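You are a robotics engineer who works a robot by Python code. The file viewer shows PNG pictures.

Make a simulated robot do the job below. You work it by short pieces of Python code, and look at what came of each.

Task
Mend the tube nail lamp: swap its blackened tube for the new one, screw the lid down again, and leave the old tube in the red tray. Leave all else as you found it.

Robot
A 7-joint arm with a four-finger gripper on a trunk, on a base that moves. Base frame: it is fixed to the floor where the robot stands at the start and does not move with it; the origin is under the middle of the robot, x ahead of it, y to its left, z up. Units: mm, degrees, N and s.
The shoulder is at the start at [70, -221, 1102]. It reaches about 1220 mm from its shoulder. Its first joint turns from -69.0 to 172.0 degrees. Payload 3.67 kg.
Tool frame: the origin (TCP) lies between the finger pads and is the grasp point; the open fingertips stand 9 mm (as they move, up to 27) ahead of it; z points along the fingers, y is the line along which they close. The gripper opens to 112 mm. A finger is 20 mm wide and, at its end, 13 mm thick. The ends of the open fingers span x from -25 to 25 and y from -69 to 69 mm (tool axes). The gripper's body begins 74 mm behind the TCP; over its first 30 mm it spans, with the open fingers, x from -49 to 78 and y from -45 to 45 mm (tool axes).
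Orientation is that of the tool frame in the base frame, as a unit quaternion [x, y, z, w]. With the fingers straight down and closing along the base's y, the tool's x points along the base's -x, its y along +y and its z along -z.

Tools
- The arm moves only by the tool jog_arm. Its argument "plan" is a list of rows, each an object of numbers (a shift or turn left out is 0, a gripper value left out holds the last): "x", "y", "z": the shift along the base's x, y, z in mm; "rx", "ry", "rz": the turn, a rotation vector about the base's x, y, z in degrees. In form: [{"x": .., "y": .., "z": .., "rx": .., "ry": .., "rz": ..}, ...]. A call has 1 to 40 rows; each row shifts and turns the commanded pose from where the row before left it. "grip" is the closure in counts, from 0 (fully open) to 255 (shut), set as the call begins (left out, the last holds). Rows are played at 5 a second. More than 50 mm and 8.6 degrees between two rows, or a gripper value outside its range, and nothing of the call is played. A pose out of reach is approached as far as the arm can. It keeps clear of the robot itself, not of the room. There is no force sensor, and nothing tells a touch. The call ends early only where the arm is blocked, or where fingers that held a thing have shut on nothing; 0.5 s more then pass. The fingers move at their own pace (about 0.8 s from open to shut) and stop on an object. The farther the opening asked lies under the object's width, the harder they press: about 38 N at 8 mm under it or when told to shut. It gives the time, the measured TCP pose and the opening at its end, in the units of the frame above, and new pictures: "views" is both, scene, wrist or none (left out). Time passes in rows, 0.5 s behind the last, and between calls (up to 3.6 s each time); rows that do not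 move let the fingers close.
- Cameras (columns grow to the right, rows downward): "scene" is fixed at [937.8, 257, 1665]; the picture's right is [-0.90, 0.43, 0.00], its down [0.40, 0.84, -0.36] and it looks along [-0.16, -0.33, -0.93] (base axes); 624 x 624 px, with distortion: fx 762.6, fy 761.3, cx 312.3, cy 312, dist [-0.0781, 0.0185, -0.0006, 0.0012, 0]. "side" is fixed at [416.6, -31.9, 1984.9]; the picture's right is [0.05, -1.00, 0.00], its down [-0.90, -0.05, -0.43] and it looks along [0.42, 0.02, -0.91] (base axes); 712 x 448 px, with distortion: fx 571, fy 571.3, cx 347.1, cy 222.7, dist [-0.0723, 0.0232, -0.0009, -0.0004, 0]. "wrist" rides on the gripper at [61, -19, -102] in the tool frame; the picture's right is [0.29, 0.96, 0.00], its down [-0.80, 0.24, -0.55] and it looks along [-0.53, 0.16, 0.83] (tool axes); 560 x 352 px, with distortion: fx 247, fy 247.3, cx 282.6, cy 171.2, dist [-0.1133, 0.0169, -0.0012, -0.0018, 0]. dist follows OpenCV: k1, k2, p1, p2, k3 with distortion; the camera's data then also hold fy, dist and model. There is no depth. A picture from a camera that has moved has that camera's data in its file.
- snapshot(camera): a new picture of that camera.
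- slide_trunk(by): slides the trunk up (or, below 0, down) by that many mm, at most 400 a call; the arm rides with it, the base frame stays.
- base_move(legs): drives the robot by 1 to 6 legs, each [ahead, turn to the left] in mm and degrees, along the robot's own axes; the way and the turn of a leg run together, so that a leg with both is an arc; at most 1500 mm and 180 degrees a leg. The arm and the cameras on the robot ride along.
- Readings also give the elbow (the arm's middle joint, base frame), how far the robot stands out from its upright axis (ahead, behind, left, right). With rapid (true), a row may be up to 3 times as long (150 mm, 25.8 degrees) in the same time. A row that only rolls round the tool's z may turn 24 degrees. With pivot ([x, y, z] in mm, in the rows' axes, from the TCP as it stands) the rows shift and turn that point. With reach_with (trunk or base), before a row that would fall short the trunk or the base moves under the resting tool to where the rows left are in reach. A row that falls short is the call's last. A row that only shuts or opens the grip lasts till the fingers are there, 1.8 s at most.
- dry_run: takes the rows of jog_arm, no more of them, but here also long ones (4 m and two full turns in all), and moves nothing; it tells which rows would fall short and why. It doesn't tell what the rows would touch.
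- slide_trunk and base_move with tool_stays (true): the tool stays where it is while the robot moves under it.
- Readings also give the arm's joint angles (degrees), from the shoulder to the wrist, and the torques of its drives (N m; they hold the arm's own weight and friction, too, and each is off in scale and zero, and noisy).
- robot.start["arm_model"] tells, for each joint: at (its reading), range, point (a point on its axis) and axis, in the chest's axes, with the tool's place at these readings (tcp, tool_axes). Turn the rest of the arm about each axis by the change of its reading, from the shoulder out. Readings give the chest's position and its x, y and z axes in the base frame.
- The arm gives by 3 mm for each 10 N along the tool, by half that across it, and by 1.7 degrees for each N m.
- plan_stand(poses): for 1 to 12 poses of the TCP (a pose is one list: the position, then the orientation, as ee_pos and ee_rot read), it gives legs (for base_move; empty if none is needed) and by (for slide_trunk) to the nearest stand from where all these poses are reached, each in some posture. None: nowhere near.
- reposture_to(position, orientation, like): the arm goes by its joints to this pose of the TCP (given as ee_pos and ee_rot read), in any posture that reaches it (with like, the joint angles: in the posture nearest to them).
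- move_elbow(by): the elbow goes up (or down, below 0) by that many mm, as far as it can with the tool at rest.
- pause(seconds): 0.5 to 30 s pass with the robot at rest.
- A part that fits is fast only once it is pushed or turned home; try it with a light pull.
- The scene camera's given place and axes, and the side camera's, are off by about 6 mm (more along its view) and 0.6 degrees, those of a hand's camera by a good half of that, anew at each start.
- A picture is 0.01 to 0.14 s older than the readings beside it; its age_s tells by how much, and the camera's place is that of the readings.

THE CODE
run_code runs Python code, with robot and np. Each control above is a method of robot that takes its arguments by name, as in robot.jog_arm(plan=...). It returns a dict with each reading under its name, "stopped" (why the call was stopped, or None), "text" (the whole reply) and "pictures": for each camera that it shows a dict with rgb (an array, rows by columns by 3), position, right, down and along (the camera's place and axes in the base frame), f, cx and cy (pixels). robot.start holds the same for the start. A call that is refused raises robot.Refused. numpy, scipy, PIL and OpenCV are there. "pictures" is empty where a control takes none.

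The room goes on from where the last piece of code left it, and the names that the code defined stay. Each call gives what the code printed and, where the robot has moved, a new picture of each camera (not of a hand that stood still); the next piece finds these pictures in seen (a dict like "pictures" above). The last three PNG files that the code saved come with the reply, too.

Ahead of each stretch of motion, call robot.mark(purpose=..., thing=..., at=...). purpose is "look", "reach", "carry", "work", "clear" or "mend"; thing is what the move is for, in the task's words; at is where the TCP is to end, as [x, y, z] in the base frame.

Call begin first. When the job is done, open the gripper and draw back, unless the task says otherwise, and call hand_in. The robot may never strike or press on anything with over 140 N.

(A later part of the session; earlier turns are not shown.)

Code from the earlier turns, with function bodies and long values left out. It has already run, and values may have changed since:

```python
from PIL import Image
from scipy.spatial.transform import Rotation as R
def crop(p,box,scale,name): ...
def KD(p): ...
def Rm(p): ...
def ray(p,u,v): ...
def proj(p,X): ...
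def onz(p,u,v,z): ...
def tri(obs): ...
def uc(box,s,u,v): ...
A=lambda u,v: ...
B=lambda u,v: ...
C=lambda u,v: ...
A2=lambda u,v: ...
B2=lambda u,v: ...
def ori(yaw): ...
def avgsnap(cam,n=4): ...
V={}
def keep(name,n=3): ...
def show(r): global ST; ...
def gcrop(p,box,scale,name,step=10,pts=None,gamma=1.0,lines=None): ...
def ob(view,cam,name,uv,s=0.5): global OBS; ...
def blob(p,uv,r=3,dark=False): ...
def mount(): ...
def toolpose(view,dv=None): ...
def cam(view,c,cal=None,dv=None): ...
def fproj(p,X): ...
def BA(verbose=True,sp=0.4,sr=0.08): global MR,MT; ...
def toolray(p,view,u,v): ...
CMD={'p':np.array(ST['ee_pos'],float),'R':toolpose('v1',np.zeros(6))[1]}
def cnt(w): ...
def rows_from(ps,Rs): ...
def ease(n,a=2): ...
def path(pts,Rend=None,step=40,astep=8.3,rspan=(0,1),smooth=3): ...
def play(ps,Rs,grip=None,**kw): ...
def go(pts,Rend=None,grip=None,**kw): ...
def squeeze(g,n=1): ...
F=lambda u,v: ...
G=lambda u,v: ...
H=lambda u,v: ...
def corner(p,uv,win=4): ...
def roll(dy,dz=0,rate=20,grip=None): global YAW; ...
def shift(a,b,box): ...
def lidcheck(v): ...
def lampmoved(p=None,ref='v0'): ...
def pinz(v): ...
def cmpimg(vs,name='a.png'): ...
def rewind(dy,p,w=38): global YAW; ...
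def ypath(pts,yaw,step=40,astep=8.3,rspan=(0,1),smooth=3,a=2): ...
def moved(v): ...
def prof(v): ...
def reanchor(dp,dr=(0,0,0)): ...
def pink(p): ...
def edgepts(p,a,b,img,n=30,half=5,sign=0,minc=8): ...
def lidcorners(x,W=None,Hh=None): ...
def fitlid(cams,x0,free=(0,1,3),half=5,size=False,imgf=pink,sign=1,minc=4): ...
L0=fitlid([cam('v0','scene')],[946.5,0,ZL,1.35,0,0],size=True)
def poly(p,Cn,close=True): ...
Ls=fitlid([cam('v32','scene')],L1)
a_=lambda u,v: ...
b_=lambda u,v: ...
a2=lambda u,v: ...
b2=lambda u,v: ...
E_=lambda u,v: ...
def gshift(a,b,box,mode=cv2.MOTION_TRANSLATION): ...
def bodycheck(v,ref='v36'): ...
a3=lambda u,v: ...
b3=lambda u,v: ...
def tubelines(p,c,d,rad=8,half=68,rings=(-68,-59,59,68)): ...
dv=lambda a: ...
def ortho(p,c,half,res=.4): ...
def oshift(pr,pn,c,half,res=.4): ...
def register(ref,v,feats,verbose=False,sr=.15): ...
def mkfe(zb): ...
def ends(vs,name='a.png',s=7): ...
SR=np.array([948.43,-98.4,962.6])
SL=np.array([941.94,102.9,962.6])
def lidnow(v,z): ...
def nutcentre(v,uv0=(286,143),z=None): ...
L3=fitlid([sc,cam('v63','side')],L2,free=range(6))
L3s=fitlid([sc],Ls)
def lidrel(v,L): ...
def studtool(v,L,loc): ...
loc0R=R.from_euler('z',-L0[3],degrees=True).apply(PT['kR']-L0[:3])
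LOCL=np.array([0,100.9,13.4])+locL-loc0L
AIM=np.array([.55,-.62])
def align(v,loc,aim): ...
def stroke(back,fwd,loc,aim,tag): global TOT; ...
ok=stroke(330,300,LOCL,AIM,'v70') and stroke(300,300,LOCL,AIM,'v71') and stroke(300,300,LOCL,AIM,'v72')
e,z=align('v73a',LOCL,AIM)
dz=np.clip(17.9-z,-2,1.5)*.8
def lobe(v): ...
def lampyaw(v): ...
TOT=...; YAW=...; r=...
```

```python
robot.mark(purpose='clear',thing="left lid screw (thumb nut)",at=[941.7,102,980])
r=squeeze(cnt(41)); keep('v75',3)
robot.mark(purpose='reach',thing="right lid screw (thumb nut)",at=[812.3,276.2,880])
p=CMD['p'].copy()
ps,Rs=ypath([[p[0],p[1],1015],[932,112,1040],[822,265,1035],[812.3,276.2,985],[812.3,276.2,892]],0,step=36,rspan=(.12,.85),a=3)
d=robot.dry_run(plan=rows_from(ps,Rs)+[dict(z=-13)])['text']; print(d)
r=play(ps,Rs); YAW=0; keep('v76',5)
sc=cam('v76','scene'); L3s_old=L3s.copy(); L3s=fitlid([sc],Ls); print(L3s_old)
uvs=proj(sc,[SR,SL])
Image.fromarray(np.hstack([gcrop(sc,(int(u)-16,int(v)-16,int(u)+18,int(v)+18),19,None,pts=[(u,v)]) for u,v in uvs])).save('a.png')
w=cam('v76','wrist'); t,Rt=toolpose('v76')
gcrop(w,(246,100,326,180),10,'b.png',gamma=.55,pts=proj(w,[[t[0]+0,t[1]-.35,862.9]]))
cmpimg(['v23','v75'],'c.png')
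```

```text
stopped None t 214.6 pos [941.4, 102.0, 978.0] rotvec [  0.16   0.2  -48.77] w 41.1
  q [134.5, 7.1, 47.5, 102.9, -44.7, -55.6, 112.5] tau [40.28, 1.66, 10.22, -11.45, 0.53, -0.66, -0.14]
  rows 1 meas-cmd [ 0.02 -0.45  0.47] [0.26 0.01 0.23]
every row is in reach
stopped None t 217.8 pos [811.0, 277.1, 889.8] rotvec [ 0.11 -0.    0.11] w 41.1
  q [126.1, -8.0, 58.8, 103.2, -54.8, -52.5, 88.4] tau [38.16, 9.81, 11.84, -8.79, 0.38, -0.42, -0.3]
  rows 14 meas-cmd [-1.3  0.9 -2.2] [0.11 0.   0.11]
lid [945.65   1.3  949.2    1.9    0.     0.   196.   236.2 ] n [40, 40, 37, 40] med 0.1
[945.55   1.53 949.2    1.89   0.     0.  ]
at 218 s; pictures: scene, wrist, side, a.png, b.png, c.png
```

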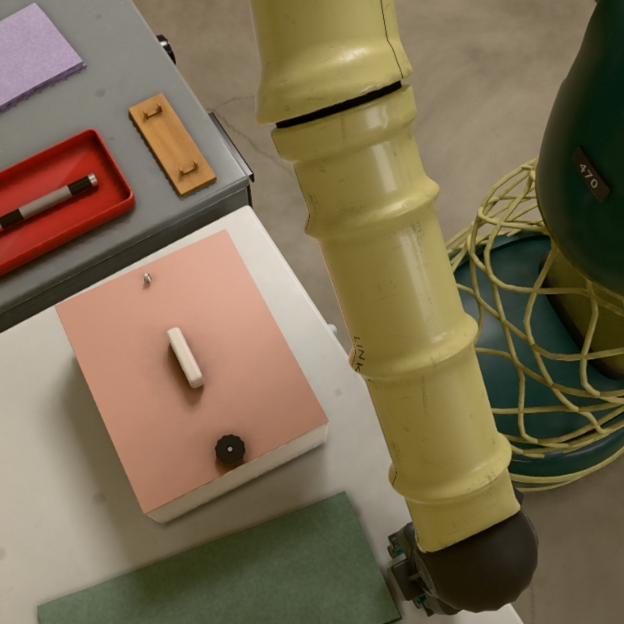

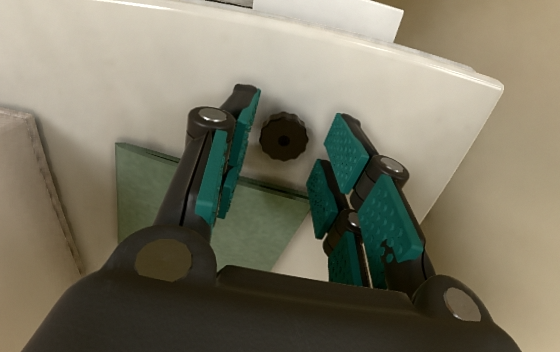

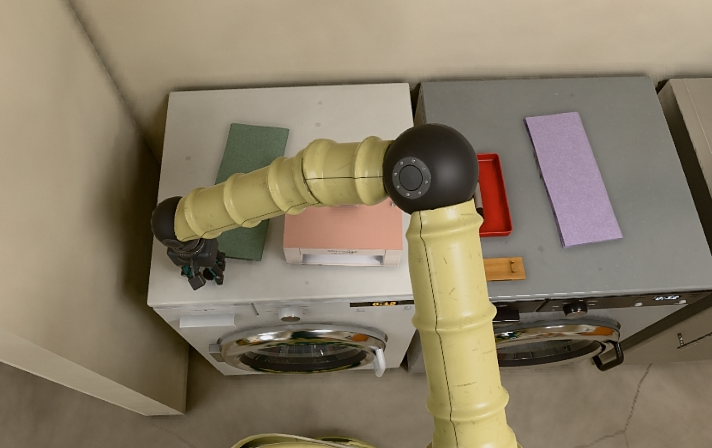

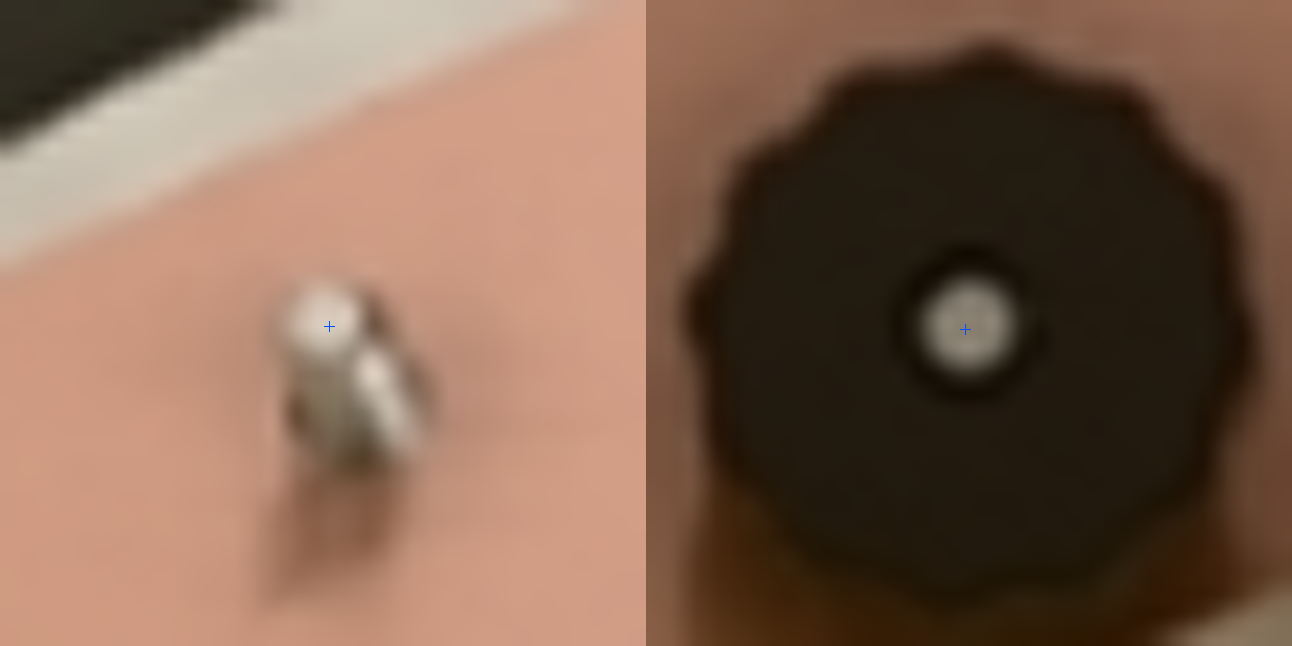

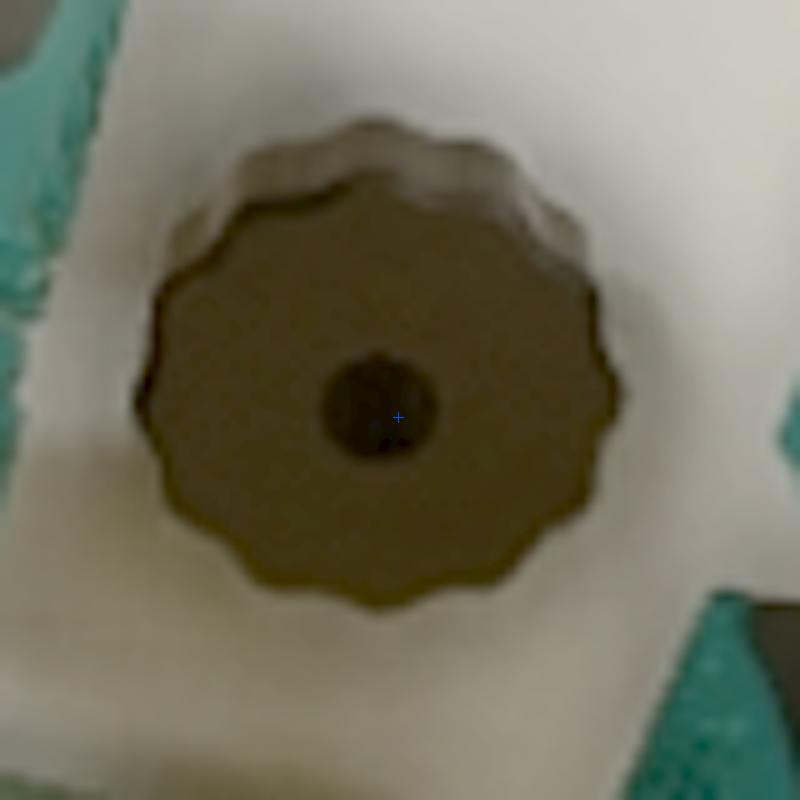

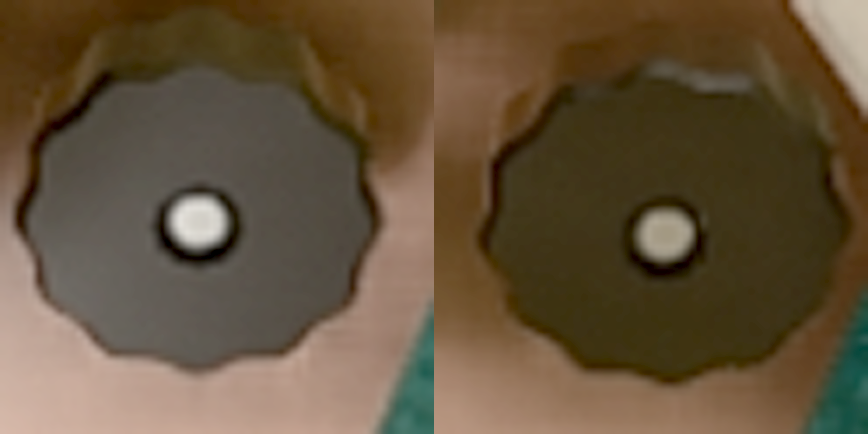

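```python
SR=np.array([948.56,-98.73,962.6])
reanchor([-.3,0,-1.0])
r=go([[812.0,275.8,880.2]],step=5)
r=squeeze(cnt(17))
if r['gripper_width']>27: r=squeeze(cnt(17))
keep('v77',3)
locR=R.from_euler('z',-L3s[3],degrees=True).apply(SR-L3s[:3]); LOCR=np.array([0,-100.9,13.4])+locR-loc0R; print(LOCR)
refs=[studtool(v,[946.6,0,949.2,1.2,0,0],[0,-100.9,13.4])[0] for v in('v4','v7','v10','v12','v15','v16')]
AIMR=np.mean(refs,0)[:2]; print(AIMR)
if 24<r['gripper_width']<27:
    robot.mark(purpose='carry',thing="right lid screw (thumb nut)",at=[948.6,-98.7,984])
    tg=np.array([948.6,-98.7,0])
    ps,Rs=ypath([[812,275.8,985],[818,262,1048],[938,-80,1050],tg+[0,0,1028],tg+[0,0,1008]],220,step=36,astep=14,rspan=(.1,.9),a=3)
    ps+= [tg+[0,0,1005],tg+[0,0,1003]]; Rs+=[Rs[-1]]*2
    d=robot.dry_run(plan=rows_from(ps,Rs)+[dict(z=-20)]+[dict(rz=-55)]*6)['text']; print(d)
    if d.startswith('every'):
        r=play(ps,Rs,rapid=True); YAW=220; keep('v78',4); e,z=align('v78',LOCR,AIMR)
        cmpimg(['v18','v65','v78'])
```

```text
stopped None t 219.0 pos [811.9, 277.6, 882.1] rotvec [ 0.11 -0.    0.11] w 41.1
  q [125.7, -8.4, 58.0, 103.3, -55.1, -51.5, 88.6] tau [37.19, 8.75, 12.09, -9.08, 0.32, -0.5, -0.31]
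  rows 4 meas-cmd [-0.1  1.8  1.9] [0.11 0.   0.11]
stopped None t 219.5 pos [812.1, 277.6, 881.9] rotvec [ 0.11 -0.    0.11] w 25.2
  q [125.7, -8.4, 58.0, 103.3, -55.1, -51.5, 88.6] tau [37.82, 9.06, 12.11, -8.58, 0.4, -0.74, -0.4]
  rows 1 meas-cmd [0.1 1.8 1.7] [0.11 0.   0.11]
[ -0.37 -99.94  13.4 ]
lid [946.75   0.14 948.5    1.21   0.     0.   196.   236.2 ] n [18, 7, 0, 25] med 0.1
    v4 stud in tool [-0.2  -0.75 17.7 ]
lid [944.46  -0.01 949.22   1.42   0.     0.   196.   236.2 ] n [17, 7, 0, 25] med 0.08
    v7 stud in tool [-0.07 -0.28 18.88]
lid [947.28   0.11 949.06   1.13   0.     0.   196.   236.2 ] n [16, 7, 0, 25] med 0.1
    v10 stud in tool [-0.23 -0.55 19.04]
lid [944.02  -0.48 948.97   1.62   0.     0.   196.   236.2 ] n [17, 7, 0, 26] med 0.08
    v12 stud in tool [-0.17 -0.68 20.03]
lid [946.61  -1.62 948.99   1.52   0.     0.   196.   236.2 ] n [18, 7, 0, 26] med 0.09
    v15 stud in tool [-0.66 -0.45 20.81]
lid [947.48  -1.6  948.88   1.12   0.     0.   196.   236.2 ] n [17, 7, 0, 26] med 0.1
    v16 stud in tool [-0.32 -0.4  21.32]
[-0.28 -0.52]
every row is in reach
stopped None t 225.0 pos [948.4, -98.7, 1004.7] rotvec [   0.03   -0.25 -140.01] w 25.2
  q [104.3, 41.4, 86.8, 111.4, -77.6, -92.2, -149.9] tau [43.19, -7.2, 17.36, -2.52, 0.47, -0.36, -0.21]
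  rows 25 meas-cmd [-0.2  0.   1.7] [-0.19  0.18 -0.01]
lid [945.12   1.39 948.76   2.03   0.     0.   196.   236.2 ] n [19, 5, 0, 28] med 0.08
    v78 stud in tool [ 0.24 -0.25 42.54]
   need [0.57 0.12] z 42.53755966748692
at 225 s; pictures: scene, wrist, side, a.png
```

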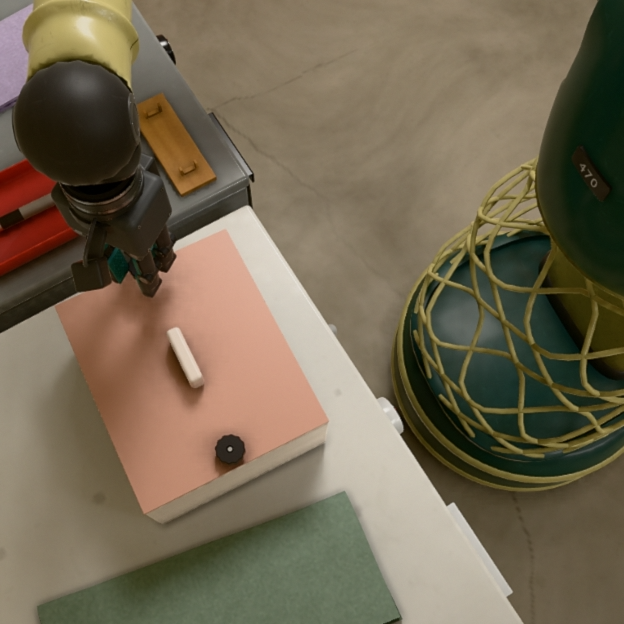

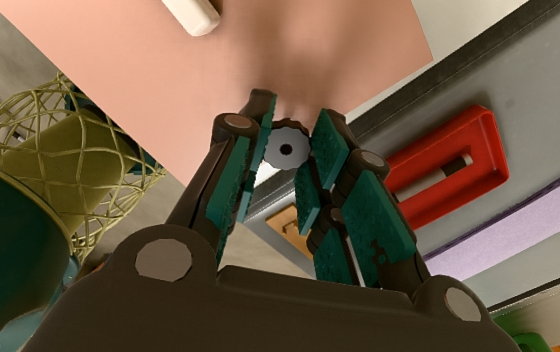

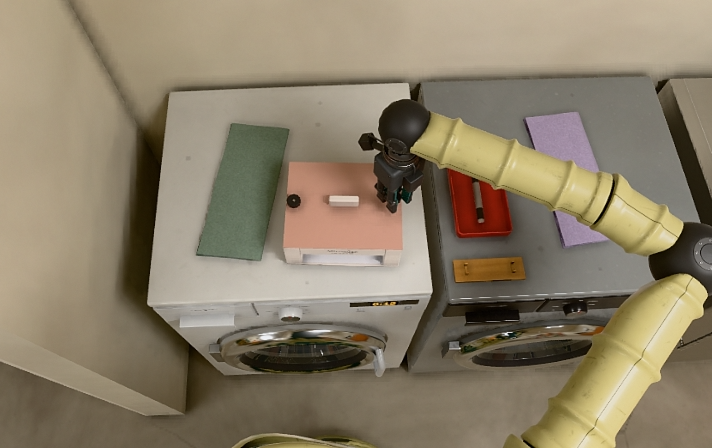

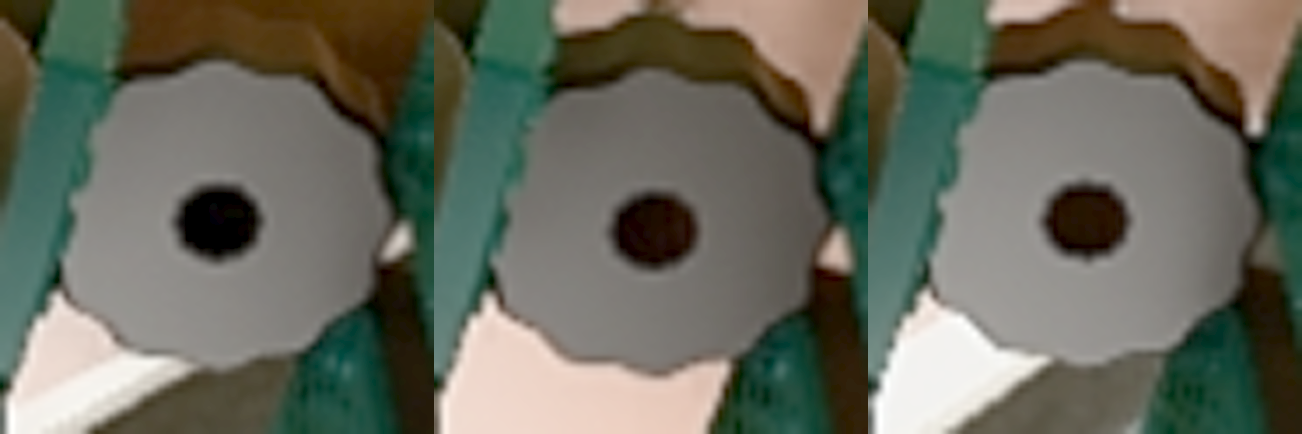

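```python
r=go([CMD['p']+e*.4+[0,0,-(z-33.4)]],step=2.5); keep('v79',3); e,z=align('v79',LOCR,AIMR)
if np.abs(e).max()<1.3:
    p=CMD['p'].copy(); c=e*.6
    r=play([p+c+[0,0,-.6],p+c+[0,0,-1.8],p+c+[0,0,-3],p+c+[0,0,-4.3],p+c+[0,0,-5.6]],[CMD['R']]*5); keep('v80',3); e,z=align('v80',LOCR,AIMR)
    if z<29.3:
        r=go([CMD['p']+e*.3+[0,0,-(z-22.4)-1.7]],step=2); keep('v81',3); e,z=align('v81',LOCR,AIMR); prof('v81')
cmpimg([v for v in ['v79','v80','v81'] if v in V])
```

```text
stopped None t 226.4 pos [948.8, -99.5, 995.5] rotvec [   0.03   -0.25 -140.01] w 25.2
  q [103.9, 41.6, 86.1, 111.8, -78.2, -91.4, -149.8] tau [40.74, -6.29, 16.77, -3.0, 0.42, -0.45, -0.37]
  rows 6 meas-cmd [-0.03 -0.85  1.64] [-0.19  0.18 -0.01]
lid [946.24   0.95 948.98   1.98   0.     0.   196.   236.2 ] n [18, 5, 0, 27] med 0.09
    v79 stud in tool [ 0.89 -0.04 33.12]
   need [1.2  0.38] z 33.11633580655818
stopped None t 227.7 pos [949.9, -98.5, 988.7] rotvec [   0.03   -0.25 -140.01] w 25.2
  q [103.7, 41.5, 85.7, 111.8, -78.6, -91.0, -149.8] tau [41.9, -5.86, 18.35, -3.08, 0.65, -0.43, -0.39]
  rows 5 meas-cmd [ 0.35 -0.08  0.44] [-0.19  0.18 -0.01]
lid [946.39   1.11 948.97   2.01   0.     0.   196.   236.2 ] n [19, 5, 0, 25] med 0.07
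    v80 stud in tool [-0.3  -0.04 26.33]
   need [ 0.29 -0.38] z 26.329020164815716
stopped None t 228.6 pos [948.7, -97.8, 985.0] rotvec [   0.1    -0.4  -140.01] w 25.2
  q [103.5, 41.5, 85.4, 111.8, -78.9, -90.8, -149.9] tau [39.91, -8.35, 15.25, -1.64, 0.64, 0.51, -0.33]
  rows 4 meas-cmd [-0.93  0.74  2.37] [-0.33  0.24 -0.01]
lid [945.38   2.43 949.01   1.92   0.     0.   196.   236.2 ] n [19, 5, 0, 25] med 0.09
    v81 stud in tool [ 0.12 -0.53 22.59]
   need [0.29 0.26] z 22.592203086966084
v81 [ 94  94  91 121 192 219 222 225 116  17   0   2   1   1  31  88 110 108]
at 229 s; pictures: scene, wrist, side, a.png
```

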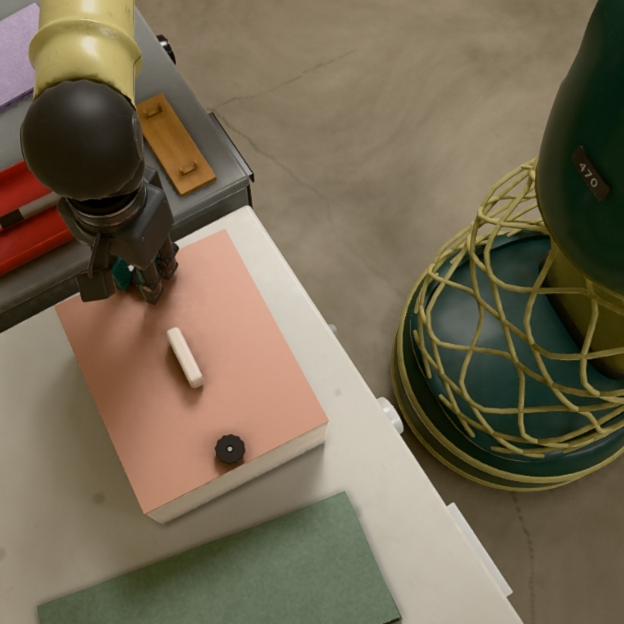

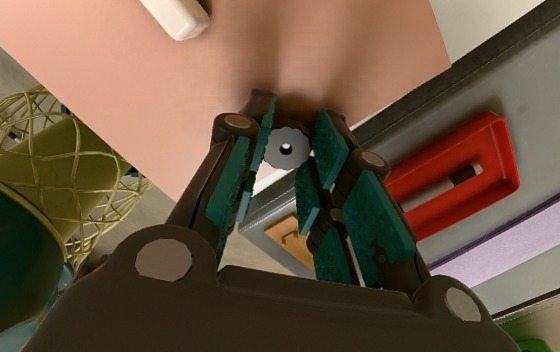

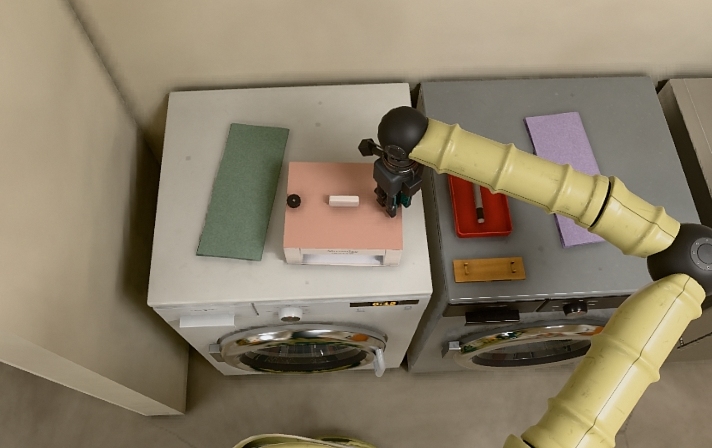

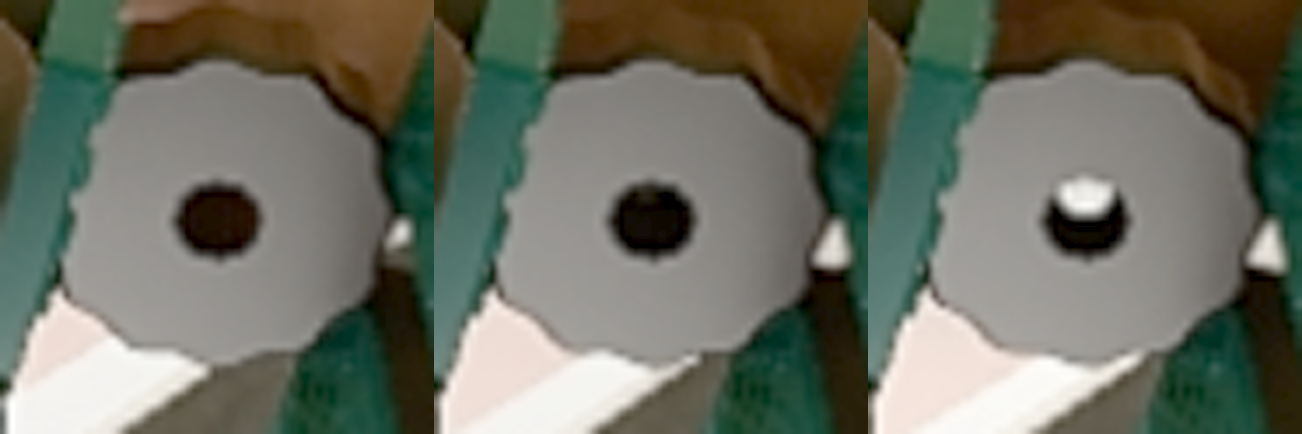

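```python
robot.mark(purpose='work',thing="right lid screw (thumb nut)",at=[948.6,-98.7,980])
r=roll(-330,-1.0,rate=17); TOT=330; keep('v82',3); e,z=align('v82',LOCR,AIMR); prof('v82'); lampyaw('v82')
cmpimg(['v81','v82'])
```

```text
stopped None t 233.6 pos [948.9, -99.9, 984.3] rotvec [   0.03   -0.16 -109.79] w 25.2
  q [129.8, 33.4, 52.1, 112.0, -62.8, -67.8, 172.1] tau [36.72, -10.23, 15.35, -6.98, 0.48, -0.08, -0.31]
  rows 22 meas-cmd [-0.73 -1.36  2.67] [-0.16  0.03  0.21]
lid [945.25   0.07 949.24   2.12   0.     0.   196.   236.2 ] n [15, 14, 0, 17] med 0.1
    v82 stud in tool [ 0.03 -0.34 21.66]
   need [0.27 0.23] z 21.660176053270195
v82 [ 16  15  13  40  95 113 109 112 106  53   4   0   0   1   6  22  32  31]
lid [945.79   1.04 948.48   2.03   0.     0.   196.   236.2 ] n [46, 64, 75, 80] med 0.1
at 234 s; pictures: scene, wrist, side, a.png
```

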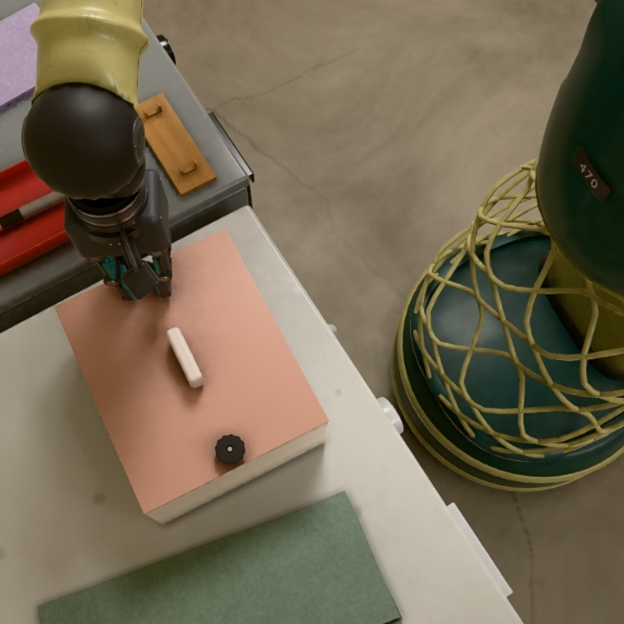

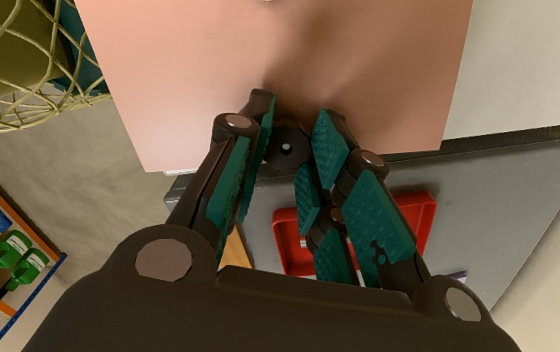

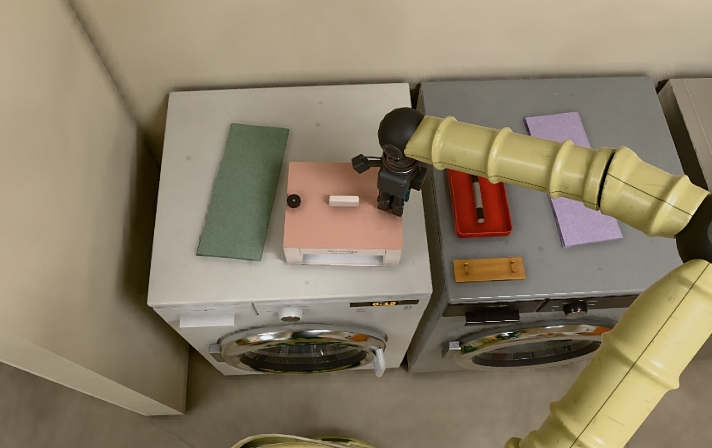

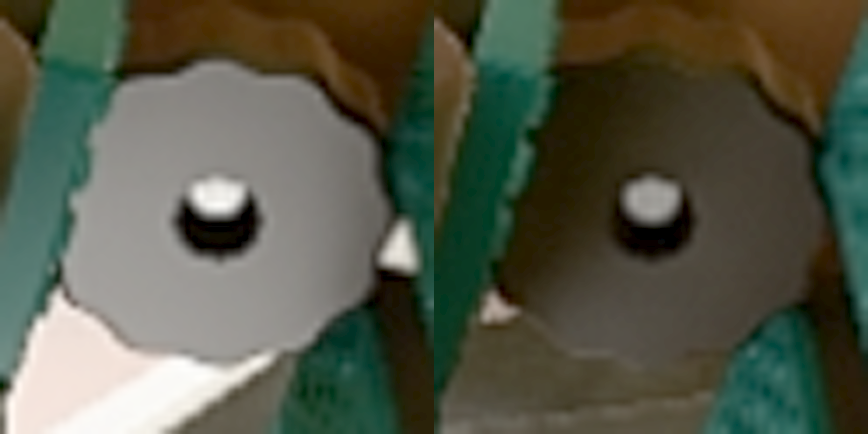

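```python
def stroke(back,fwd,loc,aim,tag,press=1.0):
    global TOT
    rewind(back,CMD['p']+[0,0,0.4]); keep(tag+'a',2); e,z=align(tag+'a',loc,aim)
    want=17.7+(1440-TOT)/360; dz=np.clip(want-z,-1.5,1.5)*.7; e=np.clip(e,-1.5,1.5)*.4
    r=play([CMD['p']+e+[0,0,dz]]*2,[CMD['R']]*2,grip=cnt(17))
    if r['gripper_width']>27: r=squeeze(cnt(17))
    if not 23<r['gripper_width']<28: return False
    r=roll(-fwd,-fwd/360-press,rate=19); TOT+=fwd; keep(tag,2); e,z=align(tag,loc,aim); y=lampyaw(tag); print('TOT',TOT,'yaw',YAW)
    return abs(y[3]-1.95)<1.5
ok=stroke(330,300,LOCR,AIMR,'v83') and stroke(300,300,LOCR,AIMR,'v84') and stroke(300,300,LOCR,AIMR,'v85')
print(ok); cmpimg([v for v in('v83','v84','v85') if v in V])
```

```text
stopped None t 237.7 pos [948.8, -99.8, 984.3] rotvec [  -0.04   -0.11 -139.76] w 37.4
  q [105.4, 41.6, 82.9, 112.0, -78.0, -88.8, -150.5] tau [41.08, -7.4, 18.03, -2.76, 0.44, -0.42, -0.35]
  rows 16 meas-cmd [-0.83 -1.26  2.27] [-0.04  0.11  0.24]
lid [945.19   0.56 949.77   1.93   0.     0.   196.   236.2 ] n [21, 5, 0, 22] med 0.09
    v83a stud in tool [-0.17 -0.69 21.13]
   need [-0.04  0.2 ] z 21.13161051494383
stopped None t 238.7 pos [949.2, -99.8, 984.1] rotvec [  -0.19   -0.18 -139.76] w 25.1
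  q [105.4, 41.5, 82.9, 111.8, -77.9, -88.8, -150.5] tau [41.34, -8.84, 17.67, -3.25, 0.21, 0.23, -0.29]
  rows 2 meas-cmd [-0.42 -1.34  2.31] [0.03 0.25 0.24]
stopped None t 242.7 pos [949.1, -98.9, 982.3] rotvec [ -0.25  -0.06 -80.18] w 25.1
  q [126.5, 35.2, 56.1, 111.9, -65.5, -70.7, 144.0] tau [37.75, -12.29, 14.76, -6.52, 0.41, 0.13, -0.32]
  rows 18 meas-cmd [-0.52 -0.44  2.34] [-0.1   0.24 -0.18]
lid [945.84   0.78 948.26   2.     0.     0.   196.   236.2 ] n [13, 24, 0, 8] med 0.08
    v83 stud in tool [-0.14 -0.11 20.64]
   need [0.38 0.2 ] z 20.644602201710683
lid [945.83   1.01 948.43   2.05   0.     0.   196.   236.2 ] n [39, 73, 76, 80] med 0.1
TOT 630 yaw -80
stopped None t 246.4 pos [948.3, -98.9, 982.5] rotvec [  -0.04   -0.11 -139.76] w 37.0
  q [105.6, 41.5, 82.6, 112.1, -78.1, -88.6, -150.3] tau [41.27, -7.37, 17.38, -3.2, 0.43, -0.41, -0.35]
  rows 15 meas-cmd [-1.32 -0.44  2.14] [-0.04  0.11  0.24]
lid [945.06   0.97 949.92   2.11   0.     0.   196.   236.2 ] n [21, 5, 0, 22] med 0.02
    v84a stud in tool [ 0.06  0.08 19.18]
   need [ 0.65 -0.24] z 19.183778214362928
stopped None t 247.5 pos [949.2, -98.3, 982.5] rotvec [   0.18   -0.19 -139.76] w 25.7
  q [105.6, 41.4, 82.5, 111.9, -78.1, -88.6, -150.4] tau [42.31, -8.9, 17.54, -4.0, -0.07, 0.06, -0.3]
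  rows 2 meas-cmd [-0.67  0.25  1.61] [-0.25  0.03  0.24]
stopped None t 251.5 pos [948.3, -98.9, 981.0] rotvec [  0.01   0.16 -80.02] w 25.5
  q [125.9, 35.6, 56.9, 112.1, -66.2, -70.9, 144.3] tau [39.21, -10.65, 16.32, -8.1, 0.47, 0.91, -0.35]
  rows 18 meas-cmd [-1.57 -0.35  1.94] [ 0.16  0.01 -0.02]
lid [945.87   0.77 948.67   1.59   0.     0.   196.   236.2 ] n [14, 24, 0, 8] med 0.09
    v84 stud in tool [-0.28 -0.11 18.93]
   need [0.4  0.07] z 18.928275724224513
lid [945.71   1.29 948.46   1.97   0.     0.   196.   236.2 ] n [38, 74, 76, 80] med 0.1
TOT 930 yaw -80
stopped None t 255.2 pos [949.2, -98.8, 980.3] rotvec [   0.11   -0.04 -139.65] w 37.4
  q [105.5, 41.5, 82.4, 112.0, -78.3, -88.4, -150.5] tau [42.29, -7.27, 16.12, -3.48, 0.49, -0.38, -0.14]
  rows 15 meas-cmd [-0.67 -0.25  0.84] [-0.11 -0.04  0.35]
lid [945.01   1.5  949.4    1.92   0.     0.   196.   236.2 ] n [20, 5, 0, 23] med 0.09
    v85a stud in tool [-0.65 -1.13 17.5 ]
   need [-0.68  0.23] z 17.499040235416526
stopped None t 256.0 pos [949.6, -98.8, 981.9] rotvec [   0.03   -0.25 -139.65] w 25.7
  q [105.6, 41.4, 82.4, 111.9, -78.0, -88.5, -150.4] tau [41.6, -8.64, 18.41, -4.41, 0.41, 0.04, -0.3]
  rows 2 meas-cmd [-0.   -0.34  1.39] [-0.19  0.18  0.35]
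stopped None t 260.0 pos [948.0, -99.5, 981.0] rotvec [  0.16  -0.01 -80.18] w 25.4
  q [126.2, 35.5, 56.6, 112.2, -66.0, -70.8, 144.3] tau [39.22, -10.14, 15.87, -7.26, 0.39, 0.33, -0.23]
  rows 18 meas-cmd [-1.6  -1.04  2.32] [ 0.01 -0.16 -0.18]
lid [945.72   0.27 948.87   1.61   0.     0.   196.   236.2 ] n [13, 24, 0, 8] med 0.09
    v85 stud in tool [-0.19  0.05 18.73]
   need [0.55 0.18] z 18.72708146705372
lid [945.71   1.3  948.55   1.99   0.     0.   196.   236.2 ] n [38, 73, 76, 80] med 0.1
TOT 1230 yaw -80
True
at 260 s; pictures: scene, wrist, side, a.png
```

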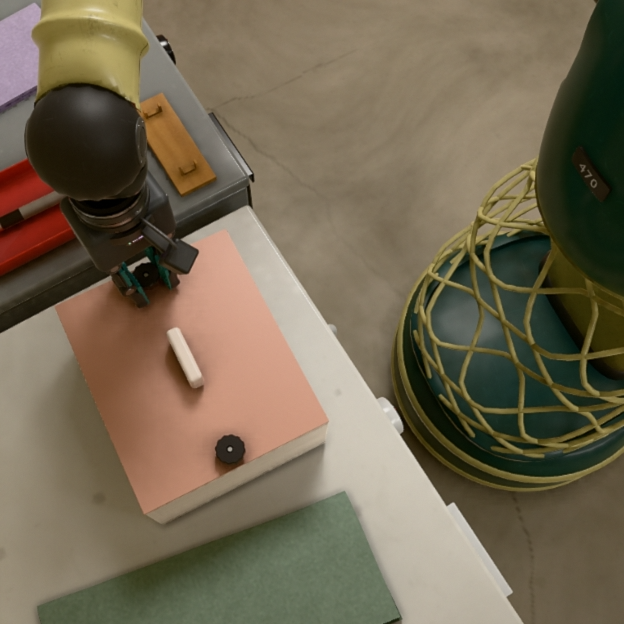

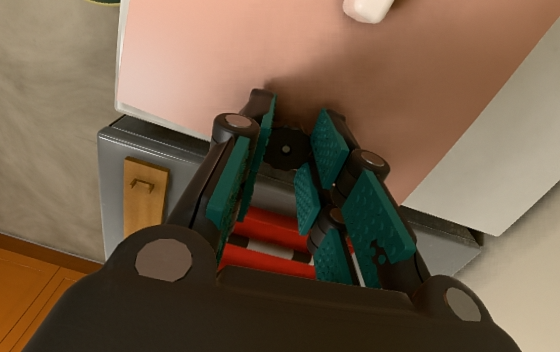

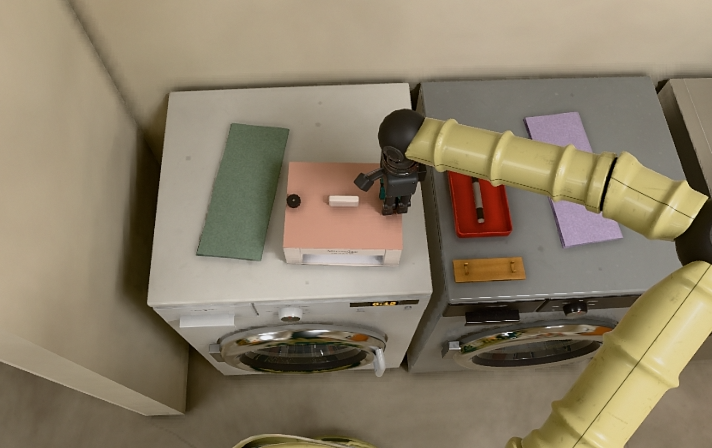

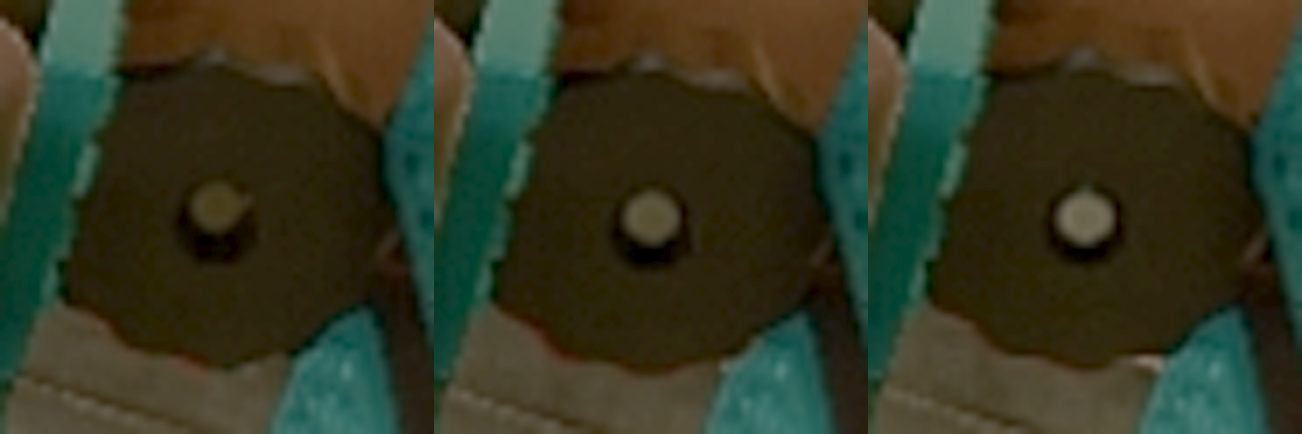

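```python
ok=stroke(300,215,LOCR,AIMR,'v86',press=2.4)
if ok:
    Y0=lampyaw('v86')[3]; seq=['v86']
    for i,st in enumerate([24,15,8,8,8]):
        n=int(np.ceil(st/5))
        r=play([CMD['p']]*n,[ori(YAW-st*(j+1)/n) for j in range(n)]); YAW-=st; TOT+=st; v=f'v87_{i}'; keep(v,2); seq.append(v); dy=lampyaw(v)[3]-Y0
        tq=r['joint torques'][6]+.27; print('TOT',TOT,'torque',round(tq,2),'lamp turned',round(dy,2))
        if (tq>.45 and TOT>=1480) or tq>.7 or abs(dy)>.5: break
    cmpimg(seq[-4:])
```

```text
stopped None t 263.6 pos [951.0, -97.0, 979.6] rotvec [  -0.04   -0.11 -139.5 ] w 37.0
  q [105.0, 41.4, 83.0, 111.9, -78.4, -88.8, -150.5] tau [42.07, -7.1, 17.66, -3.68, 0.38, -0.47, -0.26]
  rows 15 meas-cmd [1.4  1.46 0.52] [-0.04  0.11  0.5 ]
lid [946.52   2.02 947.97   2.17   0.     0.   196.   236.2 ] n [21, 6, 0, 22] med 0.1
    v86a stud in tool [-1.28 -0.01 18.24]
   need [-0.44 -1.04] z 18.236421657644204
stopped None t 264.8 pos [949.5, -99.0, 979.1] rotvec [  -0.08   -0.22 -139.65] w 25.2
  q [105.1, 41.4, 82.9, 112.0, -78.3, -88.8, -150.4] tau [43.29, -7.77, 18.6, -4.31, -0.08, 0.0, -0.37]
  rows 2 meas-cmd [ 0.07 -0.12 -0.01] [-0.08  0.22  0.35]
stopped None t 267.8 pos [949.5, -98.7, 979.2] rotvec [-0.01 -0.23  5.27] w 25.2
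  q [118.2, 38.9, 66.7, 112.2, -71.6, -77.8, 61.8] tau [38.23, -10.57, 13.32, -6.48, -0.4, 0.08, -0.3]
  rows 13 meas-cmd [0.07 0.18 3.09] [ 0.01 -0.23  0.27]
lid [946.55   1.97 948.52   2.55   0.     0.   196.   236.2 ] n [28, 14, 20, 13] med 0.42
    v86 stud in tool [-1.16  0.67 17.28]
   need [0.77 1.26] z 17.283852161193877
lid [945.72   1.36 948.52   1.97   0.     0.   196.   236.2 ] n [53, 72, 76, 80] med 0.1
TOT 1445 yaw 5
lid [945.72   1.36 948.52   1.97   0.     0.   196.   236.2 ] n [53, 72, 76, 80] med 0.1
stopped None t 269.2 pos [949.5, -98.6, 979.1] rotvec [  0.06  -0.34 -18.42] w 25.2
  q [120.3, 38.1, 63.9, 112.3, -70.4, -75.9, 85.0] tau [35.67, -7.89, 14.0, -5.11, 0.72, -0.11, 0.0]
  rows 5 meas-cmd [0.07 0.28 2.99] [-0.06 -0.34  0.58]
lid [945.72   1.35 948.53   1.97   0.     0.   196.   236.2 ] n [43, 71, 75, 80] med 0.1
TOT 1469 torque 0.27 lamp turned 0.0
stopped None t 270.1 pos [949.7, -98.6, 979.1] rotvec [  0.     0.   -32.88] w 25.2
  q [121.0, 37.7, 63.0, 112.1, -69.6, -75.4, 99.1] tau [36.45, -9.35, 13.91, -7.19, 0.55, 0.34, 0.28]
  rows 3 meas-cmd [0.27 0.28 2.99] [0.   0.   1.12]
lid [945.7    1.38 948.58   1.97   0.     0.   196.   236.2 ] n [40, 71, 76, 80] med 0.1
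TOT 1484 torque 0.55 lamp turned 0.0
at 270 s; pictures: scene, wrist, side, a.png
```

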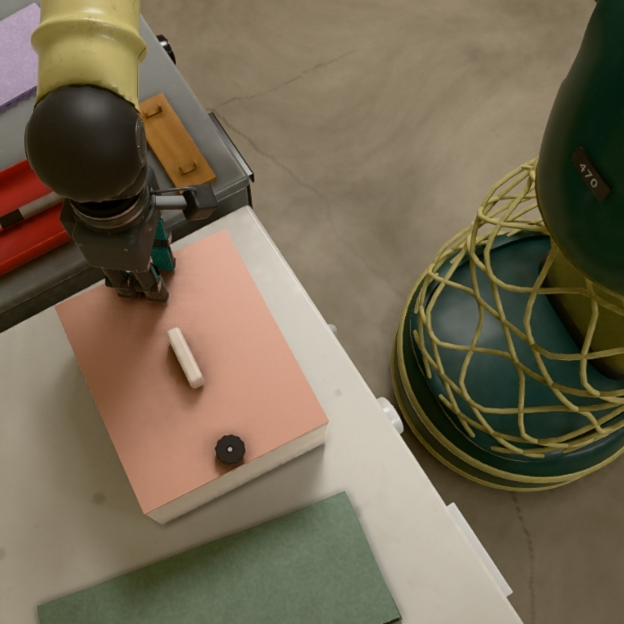

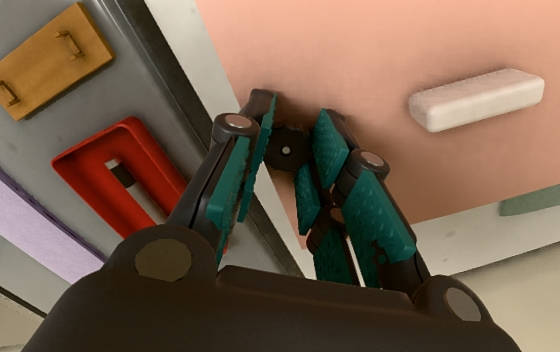

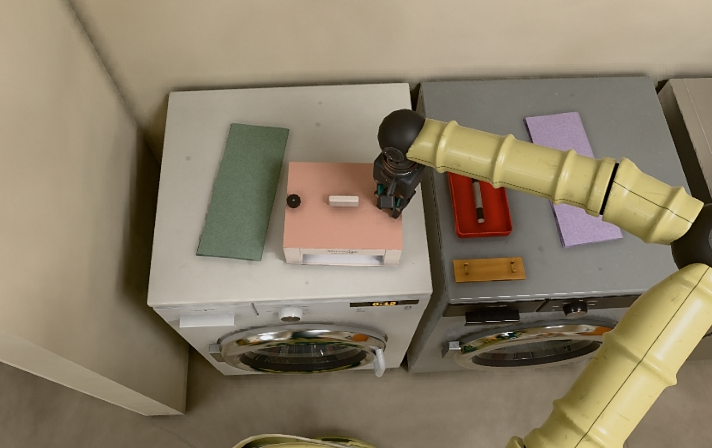

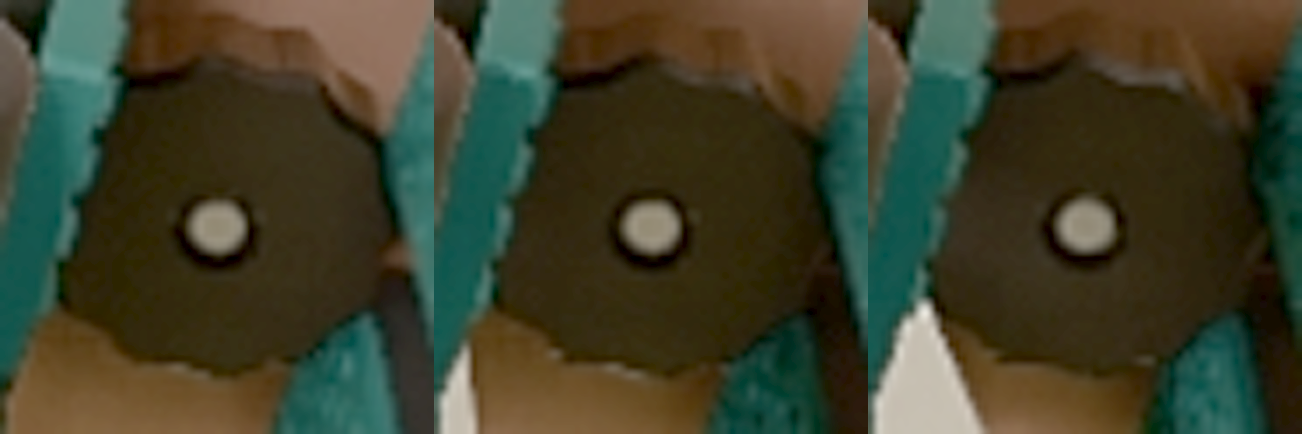

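```python
robot.mark(purpose='clear',thing="nail lamp",at=[800,-150,1130])
r=play([CMD['p']+[0,0,2.2]]*2,[CMD['R']]*2,grip=cnt(46))
if r['gripper_width']>35:
    p=CMD['p'].copy()
    r=go([p+[0,0,55]],step=22)
    r=go([[p[0]-5,p[1]-2,1095],[800,-150,1130]],grip=0,step=36)
keep('vE',5)
fitlid([cam('v0','scene'),cam('v0','side')],L0,free=range(6)); fitlid([cam('vE','scene'),cam('vE','side')],L3,free=range(6))
Image.fromarray(np.vstack([gcrop(V[v]['side'],(140,70,660,320),2.6,None) for v in('v0','vE')])).save('a.png')
Image.fromarray(np.hstack([gcrop(V[v]['scene'],(0,100,360,560),2.2,None) for v in('v0','vE')])).save('b.png')
Image.fromarray(np.vstack([gcrop(V[v]['side'],(278,185,412,220),10,None,gamma=.7) for v in('v0','vE')])).save('c.png')
```

```text
stopped None t 270.7 pos [949.6, -99.9, 979.5] rotvec [  0.     0.   -33.97] w 46.1
  q [121.2, 37.8, 62.8, 112.1, -69.5, -75.3, 100.0] tau [40.98, -9.7, 15.15, -5.96, 0.33, -0.51, -0.05]
  rows 2 meas-cmd [ 0.17 -1.02  1.19] [0.   0.   0.03]
stopped None t 271.9 pos [951.4, -99.9, 1036.8] rotvec [ -0.14   0.08 -34.08] w 46.1
  q [124.4, 37.8, 64.9, 110.1, -65.5, -79.3, 98.2] tau [39.39, -11.03, 16.46, -6.89, 0.45, -0.65, -0.24]
  rows 4 meas-cmd [ 1.97 -1.02  3.49] [-0.08  0.14 -0.08]
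stopped None t 274.0 pos [800.0, -150.5, 1130.0] rotvec [  0.11   0.03 -33.97] w 111.3
  q [136.9, 49.3, 69.3, 126.0, -56.9, -86.7, 104.4] tau [28.92, -16.03, 13.09, -8.54, 0.64, -0.55, -0.06]
  rows 8 meas-cmd [ 0.  -0.5  0. ] [ 0.11 -0.03  0.03]
lid [946.52   0.03 948.56   1.21  -0.1   -0.6  196.   236.2 ] n [76, 80, 76, 80] med 0.1
lid [945.62   1.32 948.42   2.03  -0.14  -0.53 196.   236.2 ] n [66, 80, 75, 80] med 0.1
at 274 s; pictures: scene, wrist, side, a.png, b.png, c.png
```

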